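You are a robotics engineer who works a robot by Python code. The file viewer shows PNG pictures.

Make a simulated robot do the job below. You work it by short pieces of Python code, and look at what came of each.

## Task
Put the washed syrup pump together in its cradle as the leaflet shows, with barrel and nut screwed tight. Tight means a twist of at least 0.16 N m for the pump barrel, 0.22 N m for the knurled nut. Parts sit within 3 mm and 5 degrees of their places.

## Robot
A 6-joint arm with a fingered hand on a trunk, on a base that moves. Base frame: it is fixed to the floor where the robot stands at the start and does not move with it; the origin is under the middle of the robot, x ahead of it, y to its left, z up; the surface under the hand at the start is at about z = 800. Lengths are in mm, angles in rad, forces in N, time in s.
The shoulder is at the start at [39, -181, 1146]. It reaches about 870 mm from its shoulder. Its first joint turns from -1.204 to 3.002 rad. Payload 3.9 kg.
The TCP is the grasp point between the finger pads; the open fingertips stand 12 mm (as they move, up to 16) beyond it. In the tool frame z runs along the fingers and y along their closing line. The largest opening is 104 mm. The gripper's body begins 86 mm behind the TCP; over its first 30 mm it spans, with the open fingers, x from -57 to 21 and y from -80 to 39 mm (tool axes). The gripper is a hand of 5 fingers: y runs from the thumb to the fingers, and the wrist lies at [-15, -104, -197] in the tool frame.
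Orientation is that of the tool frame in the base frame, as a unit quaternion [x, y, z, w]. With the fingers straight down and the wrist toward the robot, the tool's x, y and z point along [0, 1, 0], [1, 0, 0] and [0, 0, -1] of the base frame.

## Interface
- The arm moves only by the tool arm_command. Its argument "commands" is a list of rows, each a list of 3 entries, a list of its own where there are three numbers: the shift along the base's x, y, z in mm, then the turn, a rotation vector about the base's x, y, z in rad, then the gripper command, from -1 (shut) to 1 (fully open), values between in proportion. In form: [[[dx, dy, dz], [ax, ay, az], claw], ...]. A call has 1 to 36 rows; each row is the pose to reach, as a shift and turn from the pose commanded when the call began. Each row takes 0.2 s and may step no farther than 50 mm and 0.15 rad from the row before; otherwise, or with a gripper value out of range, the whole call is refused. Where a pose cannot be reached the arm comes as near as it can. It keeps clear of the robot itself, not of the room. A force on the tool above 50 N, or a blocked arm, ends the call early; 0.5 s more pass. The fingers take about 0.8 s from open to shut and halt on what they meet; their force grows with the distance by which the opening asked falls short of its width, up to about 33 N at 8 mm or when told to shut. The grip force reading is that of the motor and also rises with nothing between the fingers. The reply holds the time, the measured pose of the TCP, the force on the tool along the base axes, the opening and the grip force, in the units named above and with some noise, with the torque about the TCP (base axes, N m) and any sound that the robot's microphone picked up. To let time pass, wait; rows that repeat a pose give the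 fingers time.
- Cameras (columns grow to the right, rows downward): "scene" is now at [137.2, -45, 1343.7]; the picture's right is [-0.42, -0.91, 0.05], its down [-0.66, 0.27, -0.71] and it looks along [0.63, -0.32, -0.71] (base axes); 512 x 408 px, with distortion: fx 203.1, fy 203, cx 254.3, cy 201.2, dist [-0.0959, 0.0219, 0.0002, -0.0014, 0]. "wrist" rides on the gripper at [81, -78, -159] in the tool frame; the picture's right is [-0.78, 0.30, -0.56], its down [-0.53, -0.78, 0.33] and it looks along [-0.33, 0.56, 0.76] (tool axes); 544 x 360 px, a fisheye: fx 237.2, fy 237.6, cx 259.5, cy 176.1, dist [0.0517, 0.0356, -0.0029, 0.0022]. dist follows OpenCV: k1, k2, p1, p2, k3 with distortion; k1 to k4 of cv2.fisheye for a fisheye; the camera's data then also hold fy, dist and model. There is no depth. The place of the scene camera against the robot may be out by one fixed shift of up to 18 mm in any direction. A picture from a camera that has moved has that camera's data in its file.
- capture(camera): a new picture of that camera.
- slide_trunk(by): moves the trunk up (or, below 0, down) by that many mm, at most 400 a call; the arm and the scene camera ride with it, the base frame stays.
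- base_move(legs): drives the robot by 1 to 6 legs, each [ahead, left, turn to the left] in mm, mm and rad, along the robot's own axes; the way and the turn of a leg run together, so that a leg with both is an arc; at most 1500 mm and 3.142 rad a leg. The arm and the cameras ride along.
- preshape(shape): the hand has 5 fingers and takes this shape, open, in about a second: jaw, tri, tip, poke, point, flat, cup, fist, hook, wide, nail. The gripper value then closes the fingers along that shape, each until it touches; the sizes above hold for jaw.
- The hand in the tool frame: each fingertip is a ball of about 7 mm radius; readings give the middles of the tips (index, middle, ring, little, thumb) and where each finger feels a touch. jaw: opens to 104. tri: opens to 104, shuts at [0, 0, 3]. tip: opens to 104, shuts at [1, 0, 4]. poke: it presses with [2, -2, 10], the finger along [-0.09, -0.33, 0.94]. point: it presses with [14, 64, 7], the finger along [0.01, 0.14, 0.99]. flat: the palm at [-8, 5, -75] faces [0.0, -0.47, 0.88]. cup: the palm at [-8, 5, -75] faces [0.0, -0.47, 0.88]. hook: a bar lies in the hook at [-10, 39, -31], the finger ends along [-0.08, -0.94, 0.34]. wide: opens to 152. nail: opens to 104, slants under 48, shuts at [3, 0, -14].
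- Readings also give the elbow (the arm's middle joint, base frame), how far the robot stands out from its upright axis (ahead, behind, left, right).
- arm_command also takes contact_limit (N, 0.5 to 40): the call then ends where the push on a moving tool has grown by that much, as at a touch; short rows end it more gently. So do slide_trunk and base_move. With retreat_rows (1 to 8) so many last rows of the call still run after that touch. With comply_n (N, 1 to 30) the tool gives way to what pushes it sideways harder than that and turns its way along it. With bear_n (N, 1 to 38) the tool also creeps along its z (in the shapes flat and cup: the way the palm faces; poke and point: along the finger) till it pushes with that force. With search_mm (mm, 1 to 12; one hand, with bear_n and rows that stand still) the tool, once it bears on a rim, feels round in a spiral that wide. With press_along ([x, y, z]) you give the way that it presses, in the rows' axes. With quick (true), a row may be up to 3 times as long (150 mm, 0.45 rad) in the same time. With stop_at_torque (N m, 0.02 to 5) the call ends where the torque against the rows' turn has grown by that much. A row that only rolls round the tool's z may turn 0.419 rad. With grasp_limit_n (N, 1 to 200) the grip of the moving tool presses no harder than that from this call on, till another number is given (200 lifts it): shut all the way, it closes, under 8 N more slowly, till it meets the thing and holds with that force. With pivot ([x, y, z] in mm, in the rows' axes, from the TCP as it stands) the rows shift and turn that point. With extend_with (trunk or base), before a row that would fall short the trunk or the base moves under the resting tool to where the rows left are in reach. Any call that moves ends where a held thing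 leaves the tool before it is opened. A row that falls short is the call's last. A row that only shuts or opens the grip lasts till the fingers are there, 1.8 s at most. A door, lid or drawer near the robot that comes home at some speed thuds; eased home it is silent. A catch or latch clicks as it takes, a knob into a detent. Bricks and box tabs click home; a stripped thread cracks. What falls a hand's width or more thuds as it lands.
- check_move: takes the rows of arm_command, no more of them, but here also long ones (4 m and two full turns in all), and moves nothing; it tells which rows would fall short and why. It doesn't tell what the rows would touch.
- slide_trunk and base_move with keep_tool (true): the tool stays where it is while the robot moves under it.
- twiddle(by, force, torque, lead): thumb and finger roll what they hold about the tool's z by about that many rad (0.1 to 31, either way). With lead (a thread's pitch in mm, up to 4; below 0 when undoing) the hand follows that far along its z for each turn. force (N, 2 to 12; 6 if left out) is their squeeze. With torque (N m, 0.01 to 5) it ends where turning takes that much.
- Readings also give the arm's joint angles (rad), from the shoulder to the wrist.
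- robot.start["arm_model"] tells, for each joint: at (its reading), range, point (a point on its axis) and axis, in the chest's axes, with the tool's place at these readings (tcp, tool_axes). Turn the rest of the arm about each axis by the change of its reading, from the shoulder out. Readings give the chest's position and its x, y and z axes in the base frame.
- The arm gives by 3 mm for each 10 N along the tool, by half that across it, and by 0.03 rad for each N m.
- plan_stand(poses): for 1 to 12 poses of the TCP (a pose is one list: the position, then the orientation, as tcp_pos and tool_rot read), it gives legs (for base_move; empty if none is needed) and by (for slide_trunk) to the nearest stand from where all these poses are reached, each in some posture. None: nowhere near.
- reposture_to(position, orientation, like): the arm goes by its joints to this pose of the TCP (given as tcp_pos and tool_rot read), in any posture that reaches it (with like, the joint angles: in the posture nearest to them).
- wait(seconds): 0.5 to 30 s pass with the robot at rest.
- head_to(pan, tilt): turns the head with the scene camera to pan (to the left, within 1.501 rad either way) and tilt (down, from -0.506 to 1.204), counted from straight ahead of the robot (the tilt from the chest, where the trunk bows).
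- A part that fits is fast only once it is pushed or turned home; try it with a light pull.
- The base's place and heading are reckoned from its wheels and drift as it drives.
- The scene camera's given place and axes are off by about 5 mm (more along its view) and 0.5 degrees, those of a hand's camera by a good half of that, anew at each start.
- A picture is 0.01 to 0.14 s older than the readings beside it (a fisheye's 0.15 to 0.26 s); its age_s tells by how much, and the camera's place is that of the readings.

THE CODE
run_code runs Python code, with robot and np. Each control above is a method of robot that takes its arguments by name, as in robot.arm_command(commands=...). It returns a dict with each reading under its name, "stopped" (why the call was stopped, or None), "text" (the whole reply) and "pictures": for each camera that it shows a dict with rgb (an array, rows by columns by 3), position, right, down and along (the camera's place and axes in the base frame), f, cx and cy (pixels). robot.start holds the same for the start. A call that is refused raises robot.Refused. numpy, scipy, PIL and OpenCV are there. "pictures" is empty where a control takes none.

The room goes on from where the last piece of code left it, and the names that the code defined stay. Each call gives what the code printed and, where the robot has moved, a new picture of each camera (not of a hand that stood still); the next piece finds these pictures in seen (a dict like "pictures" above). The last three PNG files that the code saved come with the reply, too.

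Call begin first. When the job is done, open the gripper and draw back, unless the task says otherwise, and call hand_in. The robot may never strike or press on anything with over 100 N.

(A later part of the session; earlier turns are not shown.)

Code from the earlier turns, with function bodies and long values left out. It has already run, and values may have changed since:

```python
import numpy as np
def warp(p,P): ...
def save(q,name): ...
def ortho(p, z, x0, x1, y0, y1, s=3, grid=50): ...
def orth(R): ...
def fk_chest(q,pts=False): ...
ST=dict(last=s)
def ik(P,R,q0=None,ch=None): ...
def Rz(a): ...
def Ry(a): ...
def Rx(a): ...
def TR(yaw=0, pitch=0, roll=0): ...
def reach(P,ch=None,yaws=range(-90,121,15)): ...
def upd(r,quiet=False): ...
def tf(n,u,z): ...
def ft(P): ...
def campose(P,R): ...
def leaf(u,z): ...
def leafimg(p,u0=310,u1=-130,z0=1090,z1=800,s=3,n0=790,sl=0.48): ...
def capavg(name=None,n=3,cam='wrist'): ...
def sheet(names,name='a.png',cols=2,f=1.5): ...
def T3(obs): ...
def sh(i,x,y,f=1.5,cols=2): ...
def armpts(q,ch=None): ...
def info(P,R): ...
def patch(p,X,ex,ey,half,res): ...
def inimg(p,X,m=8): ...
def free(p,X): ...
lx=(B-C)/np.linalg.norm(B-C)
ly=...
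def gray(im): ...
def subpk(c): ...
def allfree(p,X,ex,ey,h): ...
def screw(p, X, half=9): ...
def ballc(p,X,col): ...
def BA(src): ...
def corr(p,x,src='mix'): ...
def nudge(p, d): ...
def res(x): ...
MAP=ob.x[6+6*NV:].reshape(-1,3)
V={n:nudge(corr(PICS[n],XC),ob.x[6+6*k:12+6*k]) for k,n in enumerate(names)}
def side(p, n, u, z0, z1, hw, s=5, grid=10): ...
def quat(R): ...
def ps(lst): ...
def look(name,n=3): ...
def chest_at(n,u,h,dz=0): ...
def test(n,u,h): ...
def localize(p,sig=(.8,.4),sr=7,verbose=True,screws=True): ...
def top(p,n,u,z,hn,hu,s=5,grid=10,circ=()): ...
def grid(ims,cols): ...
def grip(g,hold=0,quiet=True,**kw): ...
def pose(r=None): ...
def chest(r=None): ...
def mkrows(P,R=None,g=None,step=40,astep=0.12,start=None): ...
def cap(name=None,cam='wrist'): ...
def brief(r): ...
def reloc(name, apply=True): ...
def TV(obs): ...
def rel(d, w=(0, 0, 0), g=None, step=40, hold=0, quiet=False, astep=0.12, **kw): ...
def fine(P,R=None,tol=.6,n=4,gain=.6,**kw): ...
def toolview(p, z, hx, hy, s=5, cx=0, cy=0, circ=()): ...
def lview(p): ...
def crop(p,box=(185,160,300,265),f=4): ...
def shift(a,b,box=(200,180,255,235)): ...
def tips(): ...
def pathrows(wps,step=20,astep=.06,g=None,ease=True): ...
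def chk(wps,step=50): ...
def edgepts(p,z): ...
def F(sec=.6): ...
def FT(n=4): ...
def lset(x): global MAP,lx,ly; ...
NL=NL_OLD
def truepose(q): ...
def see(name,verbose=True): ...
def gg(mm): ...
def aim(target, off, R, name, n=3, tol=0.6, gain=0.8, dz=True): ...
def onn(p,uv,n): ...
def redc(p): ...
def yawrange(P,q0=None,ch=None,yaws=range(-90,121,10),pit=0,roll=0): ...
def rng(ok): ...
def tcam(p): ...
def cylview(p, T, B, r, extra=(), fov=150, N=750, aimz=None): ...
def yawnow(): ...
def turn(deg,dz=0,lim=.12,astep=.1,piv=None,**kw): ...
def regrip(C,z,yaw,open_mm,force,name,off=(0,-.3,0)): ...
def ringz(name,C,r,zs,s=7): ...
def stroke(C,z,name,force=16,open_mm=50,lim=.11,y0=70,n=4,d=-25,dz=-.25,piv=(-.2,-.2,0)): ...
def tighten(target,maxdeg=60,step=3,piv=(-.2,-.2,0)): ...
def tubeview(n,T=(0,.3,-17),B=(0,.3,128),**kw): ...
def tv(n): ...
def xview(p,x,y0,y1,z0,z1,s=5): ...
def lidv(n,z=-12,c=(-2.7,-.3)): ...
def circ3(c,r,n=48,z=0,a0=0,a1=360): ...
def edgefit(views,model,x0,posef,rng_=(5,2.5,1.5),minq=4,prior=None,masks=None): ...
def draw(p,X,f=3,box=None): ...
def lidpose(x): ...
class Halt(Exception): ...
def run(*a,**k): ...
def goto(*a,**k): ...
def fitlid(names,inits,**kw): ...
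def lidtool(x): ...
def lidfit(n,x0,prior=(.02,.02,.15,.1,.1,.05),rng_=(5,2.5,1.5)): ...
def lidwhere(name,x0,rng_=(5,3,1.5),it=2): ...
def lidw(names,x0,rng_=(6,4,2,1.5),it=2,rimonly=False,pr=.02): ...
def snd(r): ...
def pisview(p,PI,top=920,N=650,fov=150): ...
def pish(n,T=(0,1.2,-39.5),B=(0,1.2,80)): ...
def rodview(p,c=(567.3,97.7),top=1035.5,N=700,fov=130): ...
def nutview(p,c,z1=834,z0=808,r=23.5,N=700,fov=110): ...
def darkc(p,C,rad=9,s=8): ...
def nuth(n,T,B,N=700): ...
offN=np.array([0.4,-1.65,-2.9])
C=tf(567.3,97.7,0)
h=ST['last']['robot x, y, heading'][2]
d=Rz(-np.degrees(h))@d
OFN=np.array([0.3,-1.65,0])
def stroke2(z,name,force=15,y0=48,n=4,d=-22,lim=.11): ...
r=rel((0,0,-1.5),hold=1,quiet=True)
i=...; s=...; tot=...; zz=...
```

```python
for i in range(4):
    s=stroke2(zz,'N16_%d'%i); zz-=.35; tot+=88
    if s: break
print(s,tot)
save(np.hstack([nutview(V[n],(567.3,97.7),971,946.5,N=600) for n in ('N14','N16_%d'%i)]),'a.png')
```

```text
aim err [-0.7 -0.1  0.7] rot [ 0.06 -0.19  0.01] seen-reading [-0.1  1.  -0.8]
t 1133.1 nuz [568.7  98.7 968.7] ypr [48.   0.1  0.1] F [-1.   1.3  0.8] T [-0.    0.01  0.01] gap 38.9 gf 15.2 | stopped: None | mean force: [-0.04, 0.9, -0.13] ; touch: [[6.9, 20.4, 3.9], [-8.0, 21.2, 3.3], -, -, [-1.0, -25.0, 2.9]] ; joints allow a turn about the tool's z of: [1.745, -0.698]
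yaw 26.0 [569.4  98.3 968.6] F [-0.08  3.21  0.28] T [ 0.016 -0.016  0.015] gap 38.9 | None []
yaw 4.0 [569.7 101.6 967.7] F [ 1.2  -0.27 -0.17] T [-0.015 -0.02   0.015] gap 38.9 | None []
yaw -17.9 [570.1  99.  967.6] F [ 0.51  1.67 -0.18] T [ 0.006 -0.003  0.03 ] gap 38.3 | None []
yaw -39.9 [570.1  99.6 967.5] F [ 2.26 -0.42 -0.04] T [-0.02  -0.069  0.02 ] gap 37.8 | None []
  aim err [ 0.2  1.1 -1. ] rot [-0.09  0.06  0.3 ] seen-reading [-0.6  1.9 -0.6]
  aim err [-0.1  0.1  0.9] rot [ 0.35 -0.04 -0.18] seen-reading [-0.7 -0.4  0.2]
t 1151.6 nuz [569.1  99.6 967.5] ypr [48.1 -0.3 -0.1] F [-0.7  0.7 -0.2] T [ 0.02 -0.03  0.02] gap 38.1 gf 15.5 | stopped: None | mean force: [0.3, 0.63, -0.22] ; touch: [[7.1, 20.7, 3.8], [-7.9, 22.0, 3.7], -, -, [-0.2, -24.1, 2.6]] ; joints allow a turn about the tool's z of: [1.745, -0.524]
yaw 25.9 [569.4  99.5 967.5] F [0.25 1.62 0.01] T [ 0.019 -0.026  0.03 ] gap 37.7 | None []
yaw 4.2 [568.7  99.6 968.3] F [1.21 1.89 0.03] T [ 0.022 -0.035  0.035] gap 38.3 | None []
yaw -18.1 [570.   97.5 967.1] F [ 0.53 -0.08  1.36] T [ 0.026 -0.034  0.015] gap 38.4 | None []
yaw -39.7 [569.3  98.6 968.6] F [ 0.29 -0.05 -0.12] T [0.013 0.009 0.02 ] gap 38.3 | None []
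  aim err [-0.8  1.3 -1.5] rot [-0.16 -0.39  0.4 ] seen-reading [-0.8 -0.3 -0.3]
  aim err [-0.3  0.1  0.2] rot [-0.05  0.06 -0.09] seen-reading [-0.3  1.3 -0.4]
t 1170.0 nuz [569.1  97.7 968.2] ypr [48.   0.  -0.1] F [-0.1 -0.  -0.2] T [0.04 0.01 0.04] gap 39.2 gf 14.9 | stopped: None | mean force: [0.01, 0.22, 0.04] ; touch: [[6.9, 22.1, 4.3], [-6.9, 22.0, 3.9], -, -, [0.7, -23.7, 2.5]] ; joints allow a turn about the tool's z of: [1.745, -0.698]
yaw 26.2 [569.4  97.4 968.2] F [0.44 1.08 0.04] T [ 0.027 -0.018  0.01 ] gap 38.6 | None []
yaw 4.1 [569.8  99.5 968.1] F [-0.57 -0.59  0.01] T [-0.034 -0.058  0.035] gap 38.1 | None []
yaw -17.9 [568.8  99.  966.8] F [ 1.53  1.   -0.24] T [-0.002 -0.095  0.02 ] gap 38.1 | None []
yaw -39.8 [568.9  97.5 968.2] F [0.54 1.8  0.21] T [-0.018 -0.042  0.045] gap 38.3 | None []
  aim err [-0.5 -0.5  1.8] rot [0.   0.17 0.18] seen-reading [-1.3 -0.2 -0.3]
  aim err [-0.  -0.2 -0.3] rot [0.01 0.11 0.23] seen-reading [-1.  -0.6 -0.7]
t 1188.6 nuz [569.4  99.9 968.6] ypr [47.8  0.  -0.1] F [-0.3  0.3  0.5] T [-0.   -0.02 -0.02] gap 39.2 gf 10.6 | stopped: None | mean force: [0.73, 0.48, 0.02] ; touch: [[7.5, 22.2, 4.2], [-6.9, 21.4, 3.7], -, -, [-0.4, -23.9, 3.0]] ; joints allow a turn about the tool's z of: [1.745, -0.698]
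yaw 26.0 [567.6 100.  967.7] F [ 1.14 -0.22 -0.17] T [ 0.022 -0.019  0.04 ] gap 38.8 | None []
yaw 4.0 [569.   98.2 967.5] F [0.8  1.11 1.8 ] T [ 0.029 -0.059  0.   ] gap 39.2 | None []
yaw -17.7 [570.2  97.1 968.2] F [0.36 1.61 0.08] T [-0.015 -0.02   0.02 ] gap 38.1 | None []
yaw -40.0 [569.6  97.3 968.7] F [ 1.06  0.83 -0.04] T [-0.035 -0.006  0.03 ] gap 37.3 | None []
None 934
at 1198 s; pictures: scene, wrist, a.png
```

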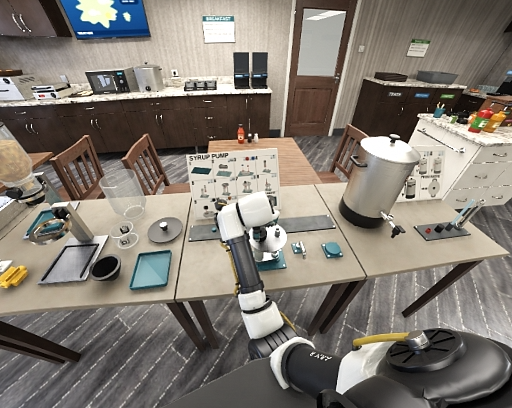

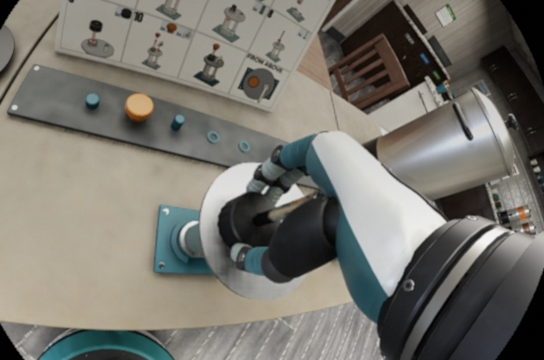

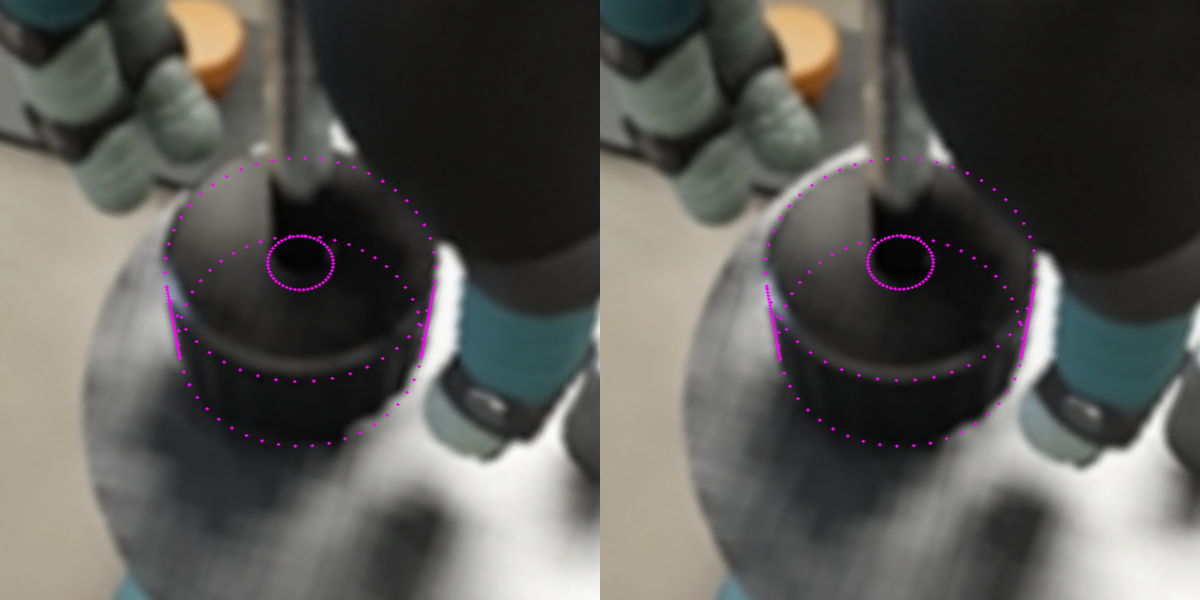

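```python
for i in range(3):
    s=stroke2(zz,'N17_%d'%i); zz-=.3; tot+=88
    if s: break
print(s,tot)
save(np.hstack([nutview(V[n],(567.3,97.7),970.5,946,N=600) for n in ('N16_3','N17_%d'%i)]),'a.png')
```

```text
aim err [-1.1 -0.7  1.6] rot [-0.09 -0.07  0.08] seen-reading [ 0.1 -0.1  0.2]
  aim err [-0.2  0.2  0.2] rot [-0.14 -0.19 -0.39] seen-reading [1.3 0.1 0.1]
t 1207.3 nuz [567.3  98.8 967.1] ypr [48.3 -0.   0.4] F [0.4 0.7 0.2] T [-0.02  0.02  0.  ] gap 38.2 gf 14.5 | stopped: None | mean force: [0.67, 0.41, 0.18] ; touch: [[7.8, 21.8, 4.2], [-7.3, 21.6, 4.5], -, -, [-0.1, -24.0, 3.2]] ; joints allow a turn about the tool's z of: [1.745, -0.698]
yaw 26.5 [567.5  98.9 967. ] F [ 1.26 -0.47 -0.11] T [ 0.014 -0.011  0.06 ] gap 38.2 | None []
yaw 4.4 [568.1  97.7 967. ] F [1.8  1.89 1.74] T [ 0.074 -0.035  0.03 ] gap 37.8 | None []
yaw -17.8 [569.7  97.  966. ] F [0.59 0.86 1.98] T [ 0.025 -0.029  0.02 ] gap 37.8 | None []
yaw -39.7 [569.5  97.1 965.9] F [ 1.87 -0.35  1.78] T [ 0.007 -0.055  0.045] gap 38.0 | None []
  aim err [ 0.4  0.4 -1.5] rot [0.24 0.21 0.12] seen-reading [-0.4  0.4 -1.1]
  aim err [ 0.  -0.1  0.4] rot [-0.33  0.21  0.17] seen-reading [0.3 0.6 0.3]
t 1225.5 nuz [568.2  98.8 966.1] ypr [47.7  0.5  0.1] F [0.2 0.6 0.5] T [-0.01 -0.   -0.03] gap 38.3 gf 15.0 | stopped: None | mean force: [1.27, 1.3, -0.03] ; touch: [[7.8, 21.6, 4.2], [-6.6, 21.0, 4.0], -, -, [0.2, -24.5, 3.2]] ; joints allow a turn about the tool's z of: [1.745, -0.698]
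yaw 26.1 [570.3  99.4 967.4] F [0.36 1.29 0.2 ] T [-0.018 -0.042  0.02 ] gap 38.5 | None []
yaw 4.0 [570.5  99.6 966.9] F [ 1.79 -0.51  0.1 ] T [-0.022 -0.012  0.03 ] gap 37.8 | None []
yaw -18.1 [571.1  96.8 966.4] F [-0.38 -0.38 -0.15] T [ 0.003 -0.01   0.01 ] gap 37.1 | None []
yaw -37.9 [569.5  96.8 966.9] F [-0.73  1.95 -0.09] T [-0.02  -0.038  0.07 ] gap 37.0 | stopped in row 5: the torque grew by the amount asked; the commanded pose is now the measured one [('stopped in row 5', 'the torque grew by the amount asked; the commanded pose is now the measured one')]
torque 1110
at 1235 s; pictures: scene, wrist, a.png
```

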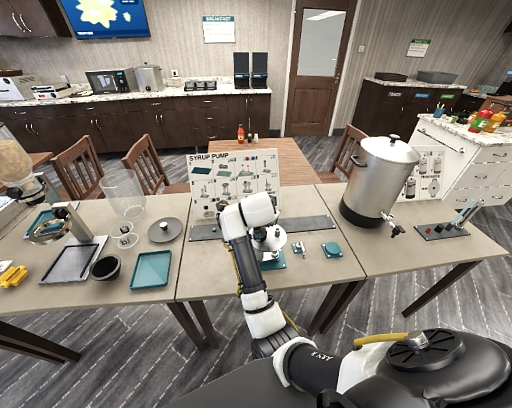

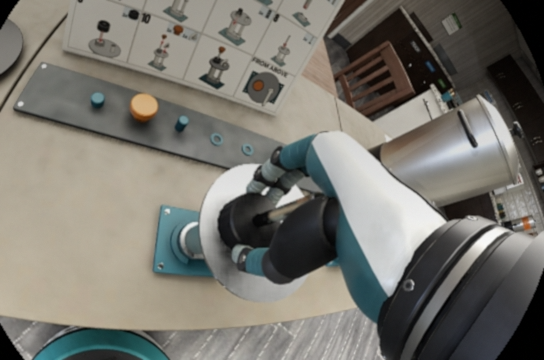

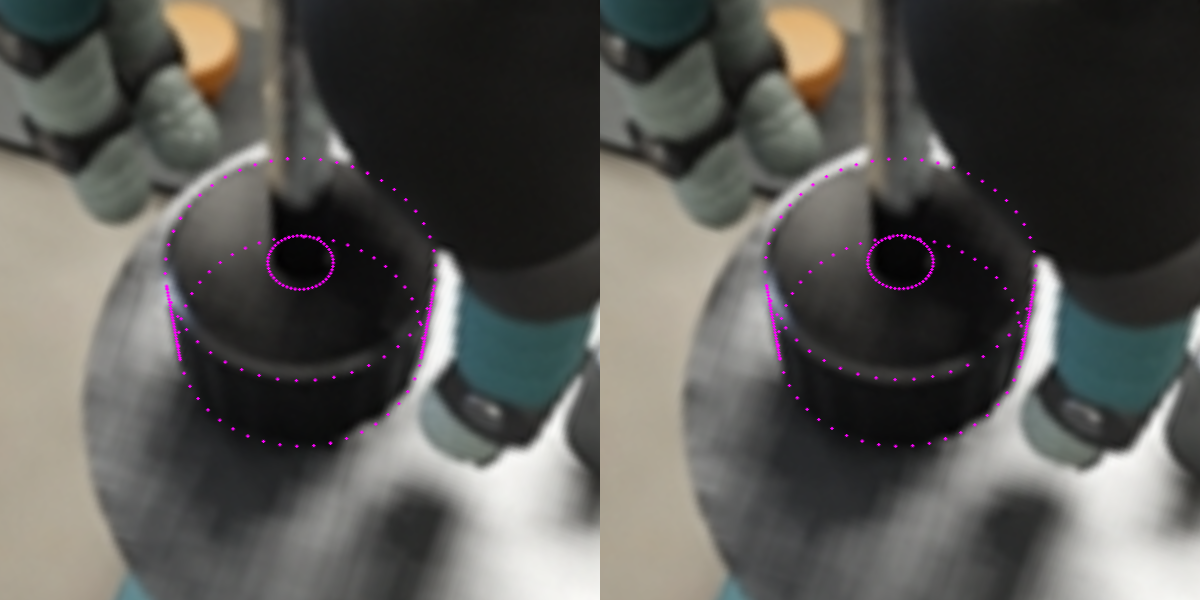

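```python
r=regrip(C,966.3,45,62,24,'N18',off=OFN)
r=grip(-1,hold=5); tips(); print('zero',FT(3))
t=tighten(0.28,maxdeg=48,step=3,piv=OFN); print(t)
```

```text
aim err [-0.9 -0.4  0.7] rot [-0.27  0.06 -0.2 ] seen-reading [ 0.7  0.4 -0.1]
  aim err [ 0.1 -0.8  0.5] rot [ 0.14 -0.12 -0.22] seen-reading [-1.  -0.1 -0.7]
  aim err [-0.5 -0.3  0. ] rot [ 0.09 -0.14  0.3 ] seen-reading [-0.3  0.3  0.6]
t 1245.6 nuz [568.8  99.4 966.9] ypr [44.4 -0.2  0.2] F [0.3 0.8 0.4] T [-0.01 -0.   -0.07] gap 36.7 gf 23.9 | stopped: None | mean force: [0.57, 1.08, 0.06] ; touch: [[7.5, 19.9, 4.0], [-7.4, 21.9, 3.6], -, -, [-1.5, -25.4, 3.2]] ; joints allow a turn about the tool's z of: [1.571, -0.698]
   tips [ 9.6 23.9  3.8] [-8.7 24.6  4.4] [  1.  -30.5   2.9] gap 35.2 gf 24.1
zero (array([0.54, 0.68, 0.16]), array([-0.046, -0.011, -0.06 ]))
yaw 42.0 F [-1.1   2.61 -0.01] Tz 0.098 gap 34.5 gf 23.9 []
yaw 39.2 F [-0.69  1.68  0.06] Tz 0.135 gap 34.5 gf 24.1 []
yaw 35.9 F [-1.27  0.12  0.18] Tz 0.122 gap 34.7 gf 24.2 []
yaw 32.9 F [-1.1  -0.5  -0.08] Tz 0.17 gap 34.2 gf 24.1 []
yaw 30.2 F [-0.59 -0.33 -2.37] Tz 0.202 gap 34.4 gf 23.5 []
yaw 27.4 F [ 1.52  0.81 -0.06] Tz 0.192 gap 34.6 gf 24.2 []
yaw 24.2 F [-0.12  0.45 -0.77] Tz 0.24 gap 34.2 gf 24.0 []
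yaw 21.4 F [-0.1   2.26 -1.06] Tz 0.272 gap 34.2 gf 24.1 []
yaw 18.3 F [-0.8   0.08 -0.79] Tz 0.275 gap 34.2 gf 23.8 []
yaw 15.4 F [-0.46  0.21 -0.85] Tz 0.325 gap 34.4 gf 24.0 []
0.325
at 1275 s; pictures: scene, wrist
```

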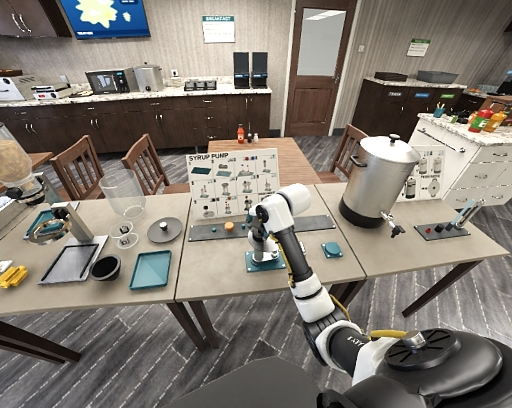

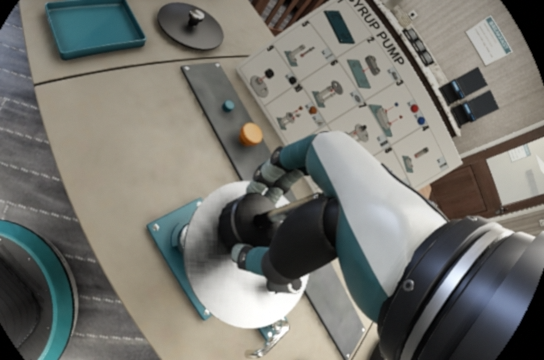

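```python
print(FT(8))
r=grip(gg(62),hold=3); print(snd(r)); print('zero',FT(6))
r=run([(C+[0,0,1060],TR(15))],step=10,contact_limit=5)
r=run([(tf(640,130,1060),TR(10))],step=20)
P,R=see('N19')
a=nutview(V['N19'],(567.3,97.7),970.3,946,N=700); b=rodview(V['N19'],(567.4,97.5),1036)
save(np.hstack([a,b]),'a.png')
```

```text
(array([-0.03, -0.6 , -0.84]), array([ 0.016, -0.012,  0.33 ]))
[]
zero (array([0.13, 0.08, 0.  ]), array([-0.001, -0.019,  0.005]))
t 1288.8 nuz [ 568.2   96.8 1059. ] ypr [14.8  0.1  0.1] F [ 0.7 -0.6  0.4] T [-0.02 -0.04  0.01] gap 64.3 gf 0.1 | stopped: None | joints allow a turn about the tool's z of: [1.571, -1.047]
t 1290.7 nuz [ 641.2  131.  1062. ] ypr [10.2  0.1  0.1] F [ 1.2 -0.6 -0.2] T [-0.05 -0.01  0.01] gap 64.3 gf 0.1 | stopped: None | joints allow a turn about the tool's z of: [1.745, -1.047]
loc: leaflet 71 screws 2 shift(n,u,z) [-0.3 -0.  -0. ] rot deg [-0.02  0.05  0.01] rms 0.14
  seen tcp [ 640.7  131.2 1061.5] ypr [10.27  0.04  0.04] minus reading [-0.4  0.2 -0.4]
at 1291 s; pictures: scene, wrist, a.png
```

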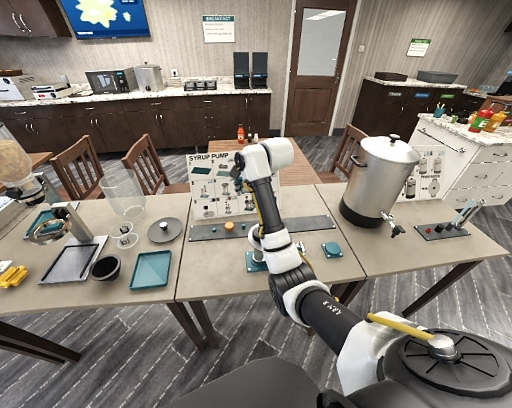

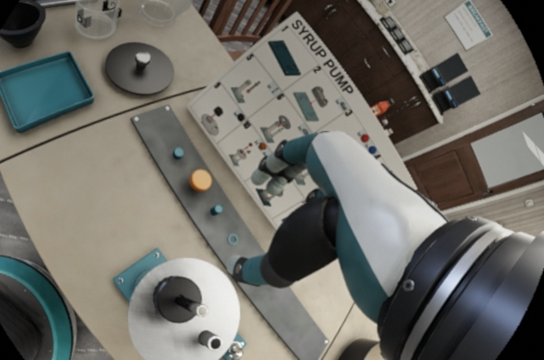

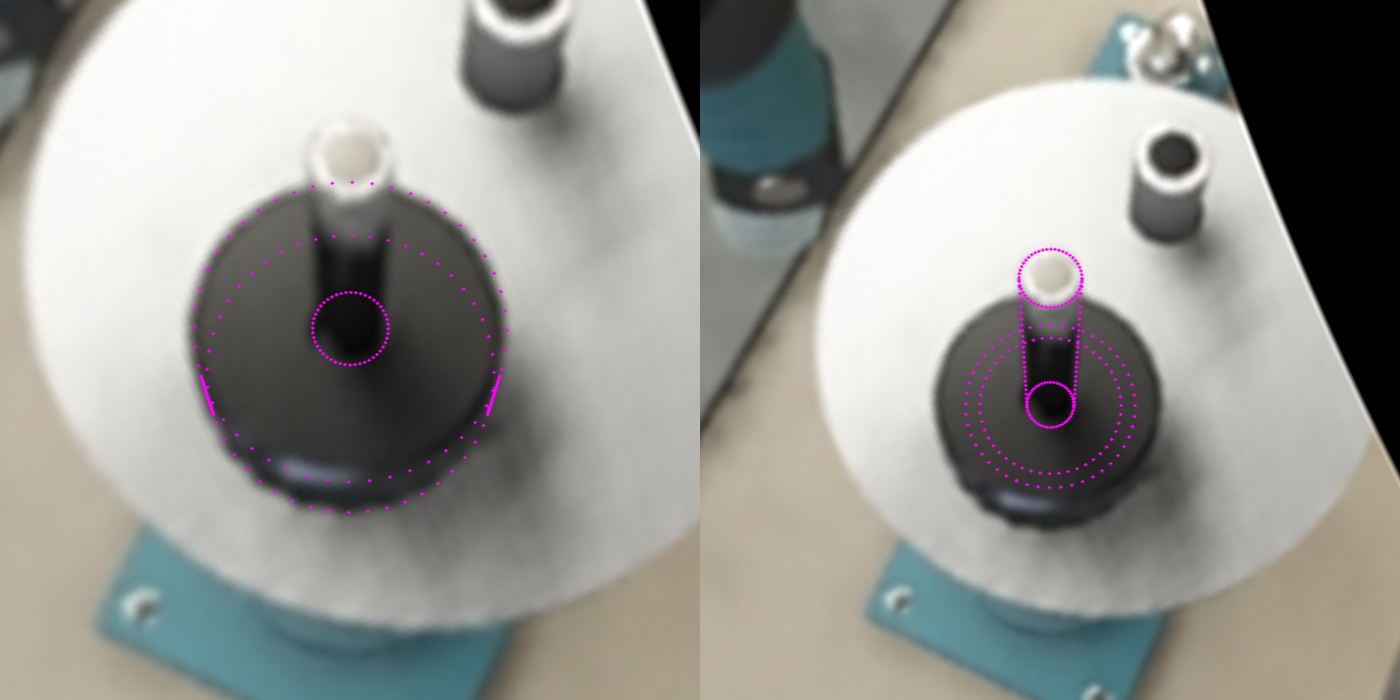

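```python
def clear(P,R,obs):
    q,e=ik(P,R); a=np.array(armpts(q)); pts=list(a)+[P+R@np.array([-15,-30,-110.])]
    out=[]
    for i in range(1,len(pts)-1):
        A,B=pts[i],pts[i+1]; 
        if np.linalg.norm(B-A)<1: out.append(None); continue
        ds=[]
        for o in obs:
            t=np.clip((o-A)@(B-A)/((B-A)@(B-A)),0,1); ds.append(np.linalg.norm(A+t*(B-A)-o))
        out.append(int(min(ds)))
    return round(e,1),out,[ft(p).round().astype(int).tolist() for p in a[2:]]
obs=[tf(567.3,97.7,z) for z in (970,1000,1036)]
for y in (-40,-30,-20,-10,0,15,30):
    print(y,clear(tf(737,204,830),TR(y),obs))
```

```text
-40 (np.float64(0.0), [327, 303, 289, 310, 310, 173], [[293, 252, 1127], [351, 308, 1065], [536, 410, 1027], [569, 407, 983], [642, 416, 830]])
-30 (np.float64(0.0), [324, 297, 276, 295, 297, 171], [[282, 239, 1099], [347, 298, 1047], [539, 392, 1027], [572, 395, 983], [642, 416, 830]])
-20 (np.float64(0.0), [320, 290, 262, 278, 285, 169], [[279, 229, 1087], [348, 288, 1041], [544, 375, 1027], [576, 383, 983], [642, 416, 830]])
-10 (np.float64(0.0), [314, 280, 247, 261, 275, 169], [[282, 221, 1082], [354, 279, 1041], [553, 358, 1027], [583, 372, 983], [642, 416, 830]])
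0 (np.float64(0.0), [305, 267, 232, 246, 266, 170], [[288, 214, 1083], [363, 271, 1045], [565, 344, 1027], [592, 363, 983], [642, 416, 830]])
15 (np.float64(0.0), [289, 246, 211, 229, 257, 173], [[306, 207, 1098], [384, 260, 1059], [586, 327, 1027], [607, 352, 983], [642, 416, 830]])
30 (np.float64(2.4), [280, 231, 198, 220, 252, 179], [[339, 212, 1152], [414, 258, 1101], [608, 314, 1028], [622, 344, 984], [640, 415, 831]])
at 1291 s; pictures: none, as the robot has not moved
```

```python
def clear(P,R,obs):
    q,e=ik(P,R); pts=np.array(armpts(q)); out=[]
    for i in range(1,len(pts)-1):
        A,B=pts[i],pts[i+1]
        out.append(int(min(np.linalg.norm(A+np.clip((o-A)@(B-A)/((B-A)@(B-A)+1e-9),0,1)*(B-A)-o) for o in obs)))
    return round(e,1),out,[p.round().astype(int).tolist() for p in pts[2:]]
obs=[np.array([567.3,97.7,z]) for z in (970,1000,1036)]
for y in (-40,-30,-20,-10,0,15):
    print(y,clear(tf(737,204,830),TR(y),obs))
```

```text
-40 (np.float64(0.0), [237, 169, 116, 148, 155], [[355, 152, 1127], [427, 188, 1065], [635, 230, 1027], [665, 217, 983], [737, 204, 830]])
-30 (np.float64(0.0), [239, 168, 103, 131, 144], [[341, 143, 1099], [420, 180, 1047], [632, 212, 1027], [664, 205, 983], [737, 204, 830]])
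-20 (np.float64(0.0), [240, 165, 88, 115, 136], [[335, 134, 1087], [419, 170, 1041], [632, 194, 1027], [665, 192, 983], [737, 204, 830]])
-10 (np.float64(0.0), [238, 158, 72, 103, 130], [[335, 126, 1082], [421, 160, 1041], [635, 176, 1027], [668, 180, 983], [737, 204, 830]])
0 (np.float64(0.0), [233, 148, 57, 96, 128], [[339, 117, 1083], [428, 149, 1045], [642, 158, 1027], [673, 168, 983], [737, 204, 830]])
15 (np.float64(0.0), [221, 130, 36, 97, 130], [[355, 106, 1098], [444, 133, 1059], [657, 135, 1027], [685, 153, 983], [737, 204, 830]])
at 1291 s; pictures: none, as the robot has not moved
```

```python
KN=np.array([737.,204.])
wps=[(tf(700,195,1050),TR(-20)),(tf(*KN,980),TR(-30)),(tf(*KN,905),TR(-30))]
for P_,R_ in wps: print(clear(P_,R_,obs)[:2])
r=run(wps,step=25,astep=.09,g=gg(58))
P,R=see('K0')
r=run([(tf(*KN,868),TR(-30))],step=15)
P,R=see('K1')
def knview(p,c,z1=836,z0=824,r=19.5,N=600,fov=100): return cylview(p,tf(*c,z1),tf(*c,z0),r,extra=[(808-z0,12.5)],fov=fov,N=N)
save(np.hstack([knview(V[n],KN) for n in ('N19','K0','K1')]),'a.png')
c=MAP[:NL].mean(0); im=patch(V['K0'],c-ly*0,lx,ly,200,.3) if False else None
print(ft(c), lx, ly)
```

```text
(np.float64(0.0), [247, 190, 177, 197, 157])
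(np.float64(0.0), [243, 177, 150, 174, 167])
(np.float64(0.0), [246, 172, 117, 143, 146])
t 1294.7 nuz [736.3 205.5 903.8] ypr [-30.1  -0.   -0.3] F [ 1.  -0.5  0.6] T [-0.03 -0.01  0.01] gap 59.0 gf 0.1 | stopped: None | joints allow a turn about the tool's z of: [0.524, -1.222]
loc: leaflet 75 screws 0 shift(n,u,z) [-0.5  0.5  0.4] rot deg [-0.06  0.04 -0.05] rms 0.1
  seen tcp [736.  204.6 903.7] ypr [-30.06  -0.    -0.32] minus reading [-0.9  0.4 -0.2]
t 1296.6 nuz [736.3 202.9 869. ] ypr [-29.9  -0.    0.2] F [-0.7 -0.4  0.5] T [-0.01 -0.01  0.01] gap 59.0 gf 0.1 | stopped: None | joints allow a turn about the tool's z of: [0.349, -1.222]
loc: leaflet 72 screws 0 shift(n,u,z) [-0.4  0.2 -0.5] rot deg [-0.03  0.08 -0.06] rms 0.09
  seen tcp [735.1 203.5 868.5] ypr [-30.    -0.14   0.17] minus reading [-1.1  0.7 -0.5]
[910.006 161.765 942.047] [-0.27  -0.963 -0.007] [-0.489  0.143 -0.86 ]
at 1297 s; pictures: scene, wrist, a.png
```

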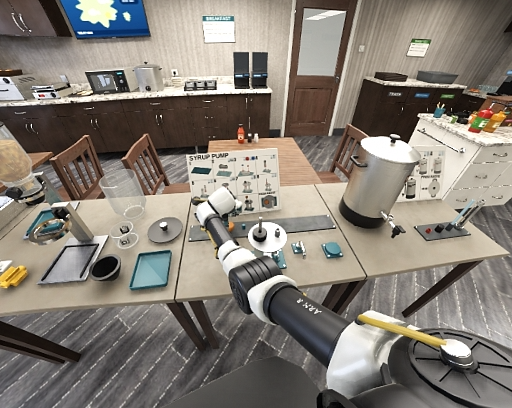

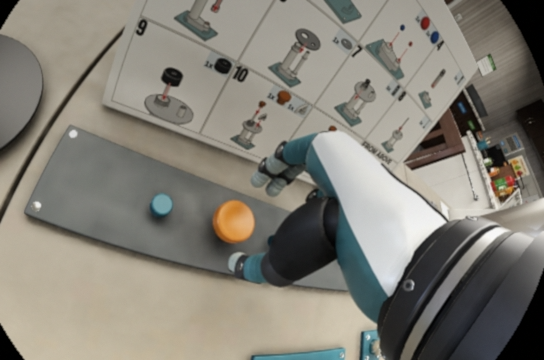

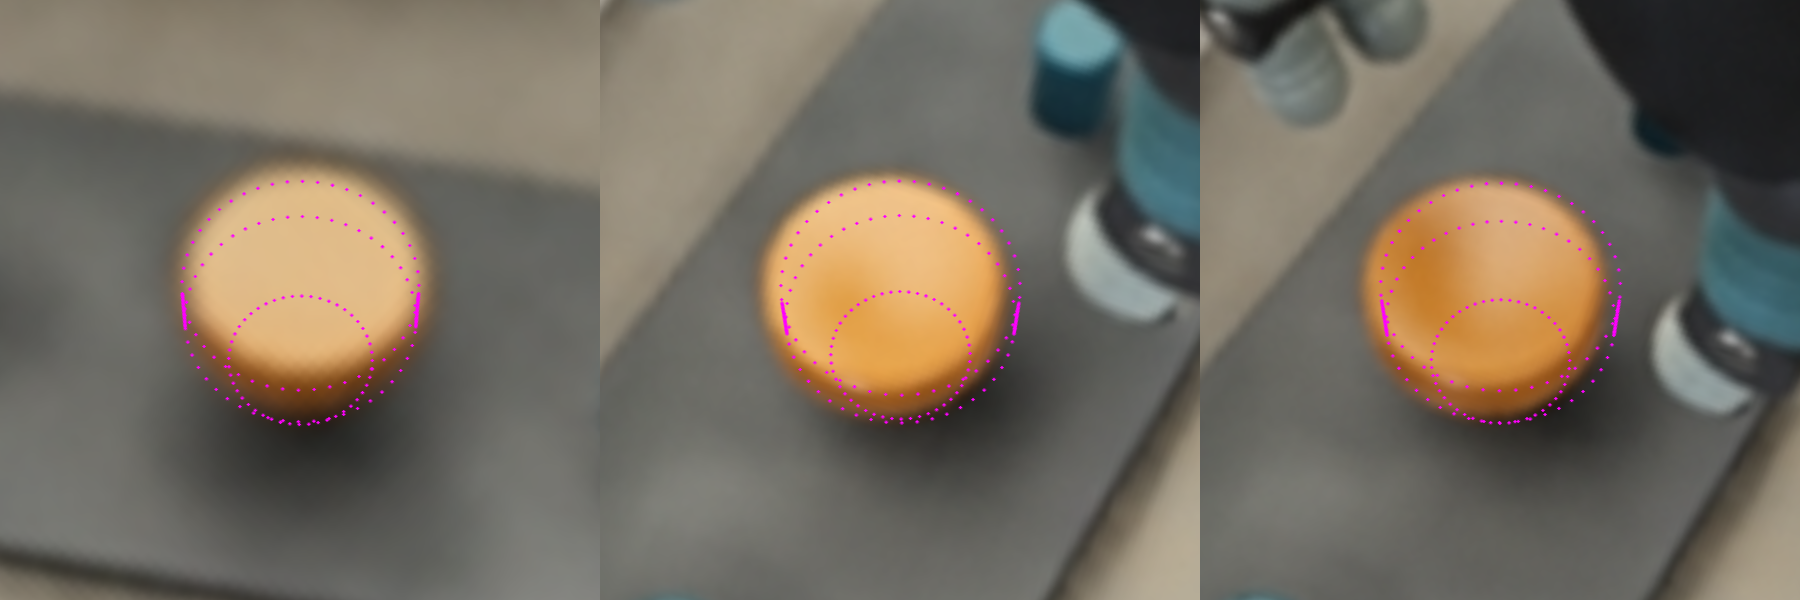

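```python
c=MAP[:NL].mean(0)
def leaf(n,x0,x1,y0,y1,res=.22):
    gx=np.arange(x0,x1,res); gy=np.arange(y0,y1,res)
    return warp(V[n],c+gx[None,:,None]*lx+gy[:,None,None]*ly)
save(np.hstack([leaf('K1',-105,10,40,150,.18),leaf('Q1',-5,205,40,150,.18)]),'a.png')
KN=np.array([739.3,204.6])
save(np.hstack([side(V[n],*KN,795,855,35,s=8) for n in ('Q1','Q2','S8')]),'b.png')
save(np.hstack([knview(V[n],KN,r=20) for n in ('N19','K0','K1')]),'c.png')
```

```text
at 1297 s; pictures: a.png, b.png, c.png
```

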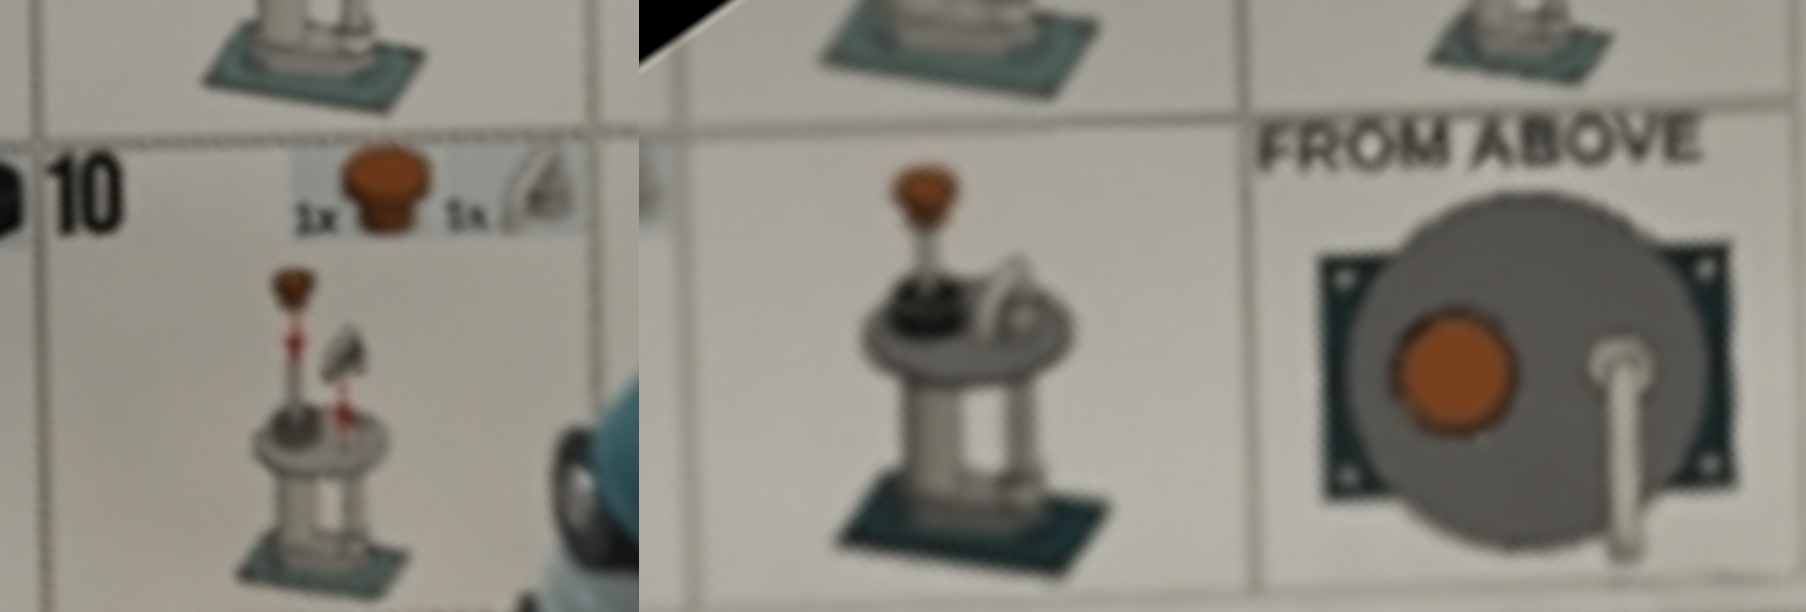

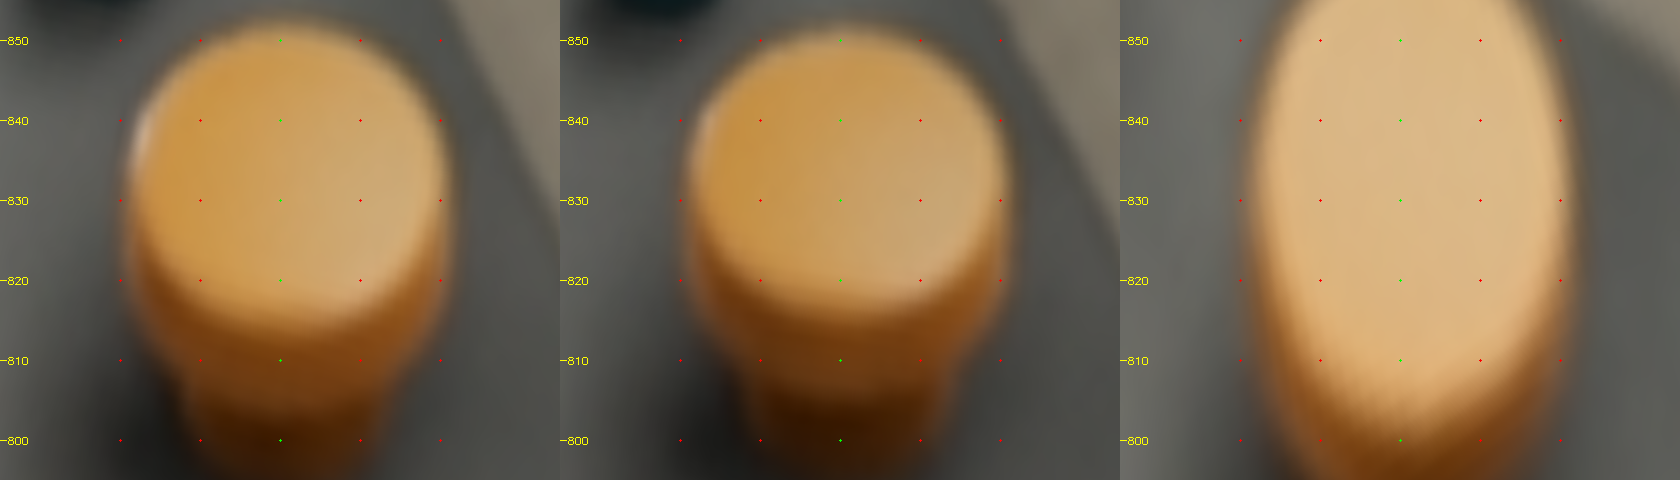

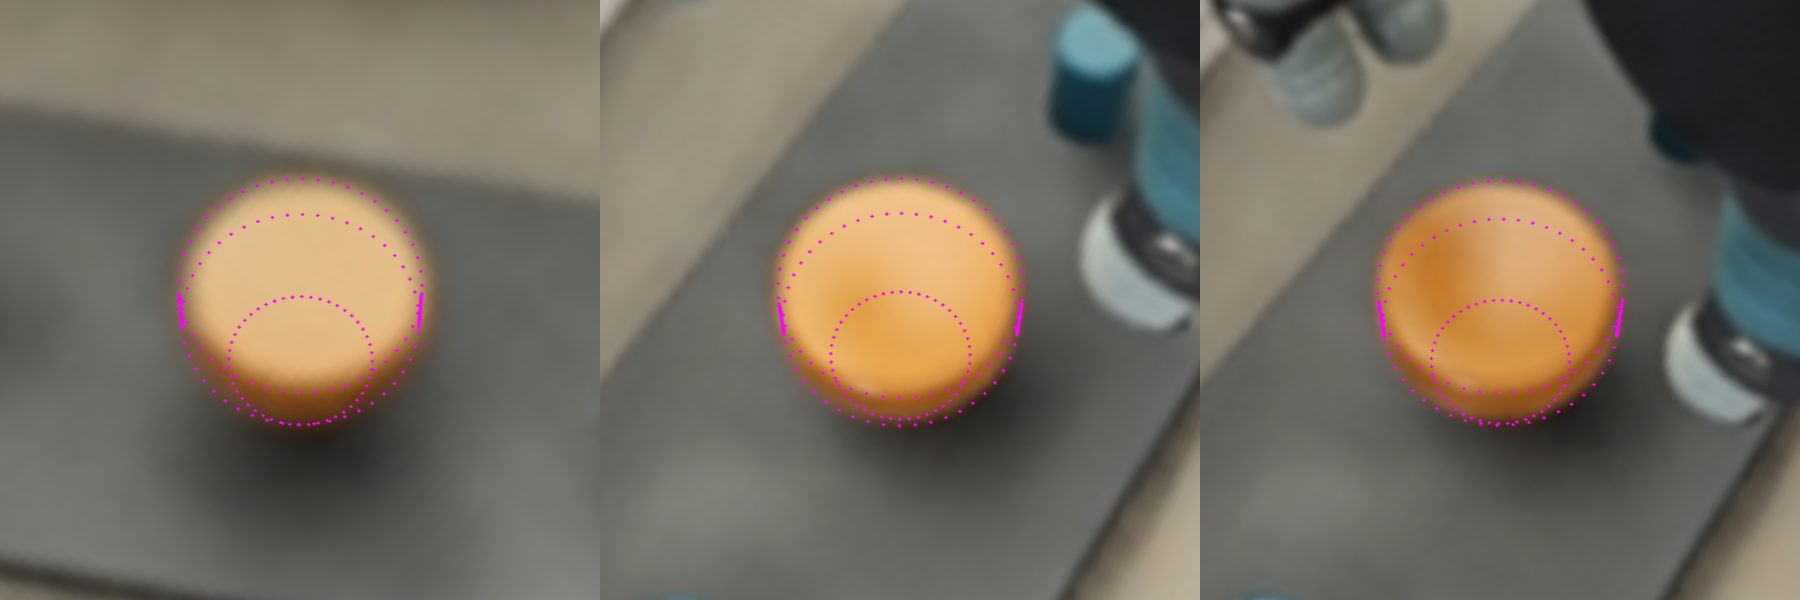

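```python
OFK=np.array([0.3,-1.2,0]); Rk=TR(-30)
P,R=aim(tf(*KN,856),OFK,Rk,'K2',n=2)
r=rel((0,0,-23.5),step=4,contact_limit=2.5)
P,R=aim(tf(*KN,832.5),OFK,Rk,'K3',n=3)
a=knview(V['K3'],KN,835,824,r=20)
r=grip(gg(46),hold=1,grasp_limit_n=5)
r=grip(gg(26),hold=4,grasp_limit_n=5); tips(); print(r.get('touch'))
r=grip(gg(26),hold=6,grasp_limit_n=14); tips(); print(r.get('touch'),FT(1))
P,R=see('K4'); zt=ft(P)[2]-835; print(zt)
r=rel((0,0,8),step=3,hold=1); tips(); print(FT(2))
P,R=see('K5')
def knh(n,T,N=600): T=np.array(T,float); return cylview(tcam(V[n]),T,T+[0,0,11],20,extra=[(-16,12.5)],fov=100,N=N)
offK=np.array([0.3,-1.2,zt])
save(np.hstack([a]+[knh(n,offK) for n in ('K4','K5')]),'a.png')
```

```text
aim err [  5.3   0.4 -12.5] rot [-0.2  -0.12  0.  ] seen-reading [-1.2  0.7 -0.5]
  aim err [ 0.7 -0.2 -2.2] rot [-0.17 -0.13  0.04] seen-reading [-0.9  0.2 -0.8]
t 1301.0 nuz [739.1 203.4 833.5] ypr [-30.   -0.1   0.1] F [ 0.3 -0.1 -0.4] T [ 0.    0.   -0.01] gap 59.0 gf 0.1 | stopped: None | joints allow a turn about the tool's z of: [0.175, -1.047]
  aim err [ 1.8  0.3 -1.8] rot [-0.17 -0.15  0.04] seen-reading [-1.5  0.6  0.4]
  aim err [-0.6  0.4 -0.7] rot [0.35 0.29 0.03] seen-reading [-0.8  0.2  0.2]
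  aim err [-0.3  0.2  0.4] rot [-0.04 -0.07  0.01] seen-reading [ 0.9 -1.   0.2]
   tips [ 8.2 22.3  3.8] [-8.8 23.8  3.5] [  0.1 -25.6   3.2] gap 34.6 gf 4.7
[[6.8, 17.5, 3.8], [-6.6, 18.0, 3.8], None, None, [-0.2, -19.6, 3.4]]
   tips [ 7.9 21.2  3.7] [-9.5 22.1  4.1] [  0.9 -24.8   3.1] gap 31.3 gf 14.0
[[6.7, 17.6, 5.4], [-7.5, 17.4, 3.8], None, None, [1.7, -20.2, 2.8]] (array([-0.08,  0.01,  0.15]), array([ 0.013,  0.025, -0.01 ]))
loc: leaflet 63 screws 0 shift(n,u,z) [ 0.1 -0.3  0.1] rot deg [ 0.03  0.07 -0.05] rms 0.09
  seen tcp [740.2 203.7 832. ] ypr [-30.02  -0.08   0.02] minus reading [ 0.4 -1.2  0. ]
-2.9543631695939894
t 1310.4 nuz [739.5 204.4 840.3] ypr [-30.1  -0.    0.2] F [0.2 0.9 0.7] T [-0.   -0.02  0.03] gap 30.8 gf 14.0 | stopped: None | touch: [[7.5, 17.9, 4.8], [-7.7, 17.6, 4.2], -, -, [0.5, -20.0, 3.9]] ; joints allow a turn about the tool's z of: [0.175, -1.047]
   tips [ 7.9 21.2  3.7] [-9.5 22.1  4.1] [ -0.1 -24.9   2.8] gap 30.8 gf 14.0
(array([ 0.07, -0.12, -0.18]), array([-0.029, -0.025, -0.03 ]))
loc: leaflet 68 screws 0 shift(n,u,z) [-0.2  0.   0. ] rot deg [-0.07  0.11 -0.04] rms 0.09
  seen tcp [739.8 204.  840.4] ypr [-30.    -0.09   0.03] minus reading [ 0.2 -0.6 -0.1]
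at 1312 s; pictures: scene, wrist, a.png
```

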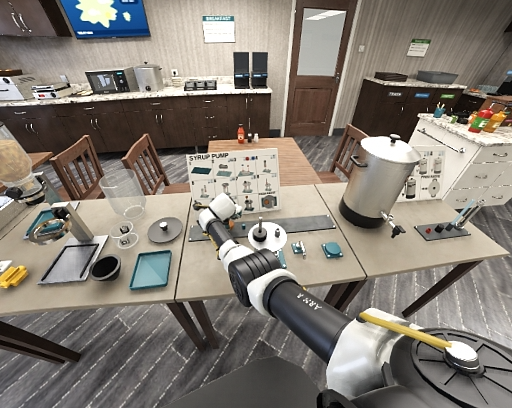

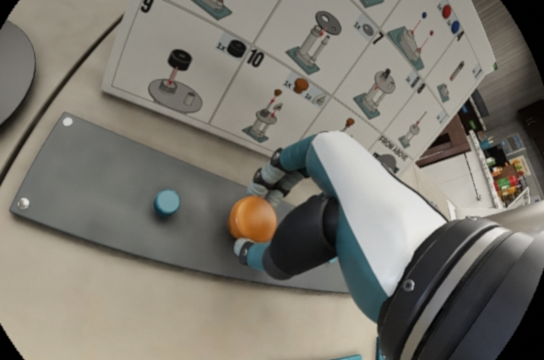

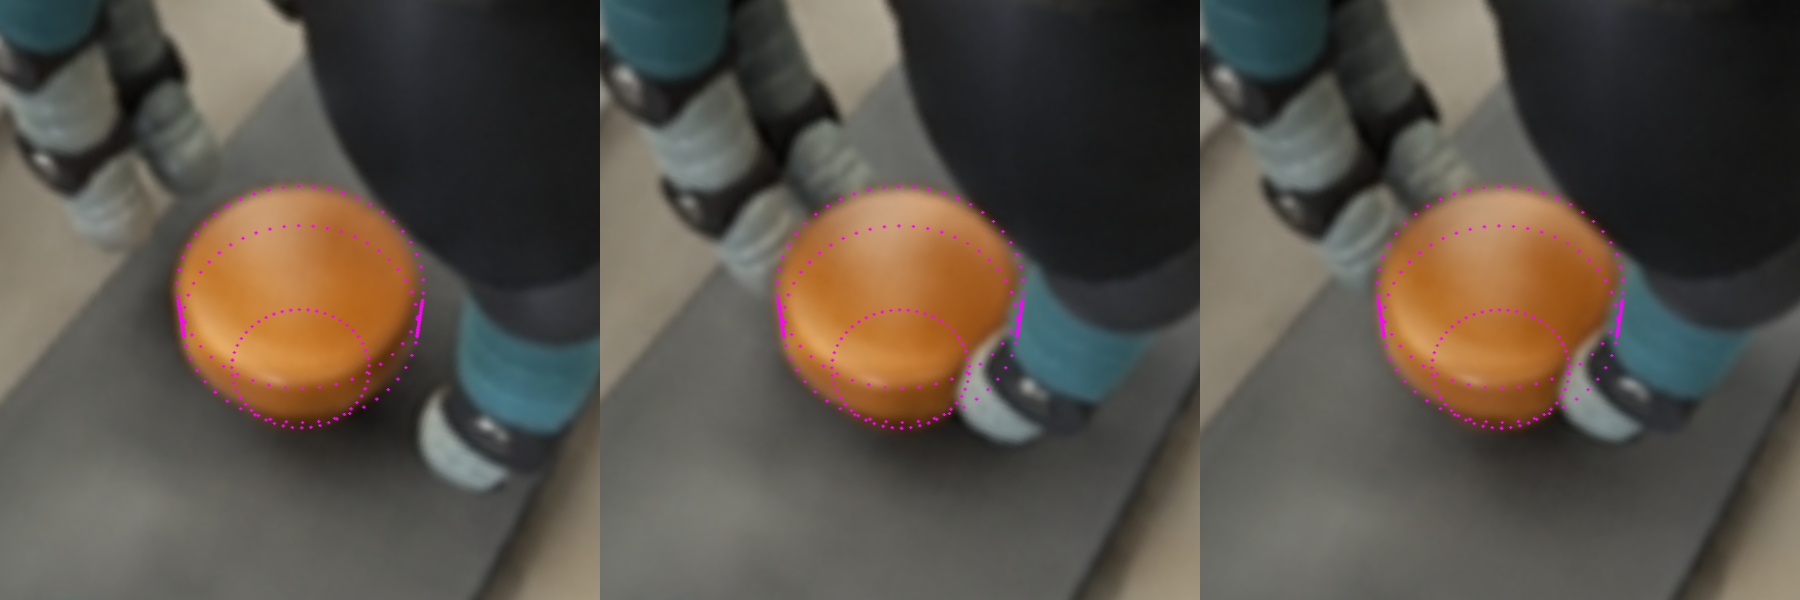

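```python
r=rel((0,0,25),step=5); tips()
Rp=TR(20); Pb=tf(567.4,97.5,1036+27+8)-Rp@offK
wps=[(tf(737,204,985),TR(-30)),(tf(690,180,1070),TR(-5)),(tf(640,130,1070),TR(20)),(Pb,Rp)]
for P_,R_ in wps[:3]: print(clear(P_,R_,obs)[:2])
print(chk(wps+[(Pb-[0,0,35],Rp)]))
r=run(wps,step=22,astep=.06); tips()
P,R=aim(tf(567.4,97.5,1036+27+4),offK,Rp,'K6',n=3,tol=.45)
save(np.hstack([knh('K6',offK,700),rodview(V['K6'],(567.4,97.5),1036)]),'a.png')
```

```text
t 1313.3 nuz [740.2 203.9 866.5] ypr [-30.1   0.1   0.2] F [-0.7 -0.7 -0.4] T [-0.01 -0.    0.02] gap 30.3 gf 14.5 | stopped: None | touch: [[7.3, 18.1, 5.1], [-8.5, 17.8, 3.8], -, -, [1.0, -20.1, 4.1]] ; joints allow a turn about the tool's z of: [0.349, -1.047]
   tips [ 7.9 21.2  3.7] [-9.5 22.1  4.1] [  0.2 -24.5   2.7] gap 30.3 gf 14.5
(np.float64(0.0), [242, 177, 152, 176, 169])
(np.float64(0.0), [233, 176, 169, 202, 148])
(np.float64(0.0), [240, 174, 167, 190, 86])
every row is in reach
t 1319.3 nuz [ 568.    99.  1068.1] ypr [20.  -0.2  0.1] F [-1.3  0.1 -0.2] T [ 0.   -0.08  0.01] gap 30.8 gf 13.8 | stopped: None | touch: [[7.3, 17.7, 3.9], [-7.2, 17.6, 4.0], -, -, [0.5, -19.4, 3.6]] ; joints allow a turn about the tool's z of: [1.571, -0.873]
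   tips [ 7.9 21.2  3.7] [-9.5 22.1  4.1] [  0.3 -24.2   2.4] gap 30.8 gf 13.8
  aim err [-0.5 -0.1 -4.1] rot [ 0.11 -0.29 -0.14] seen-reading [ 0.9 -1.  -0.1]
  aim err [-0.8 -0.5  0.3] rot [ 0.09  0.06 -0.17] seen-reading [-0.5  0.8  0.4]
  aim err [ 0.4 -0.  -0.1] rot [ 0.14  0.06 -0.13] seen-reading [ 0.  -0.7 -1. ]
at 1323 s; pictures: scene, wrist, a.png
```

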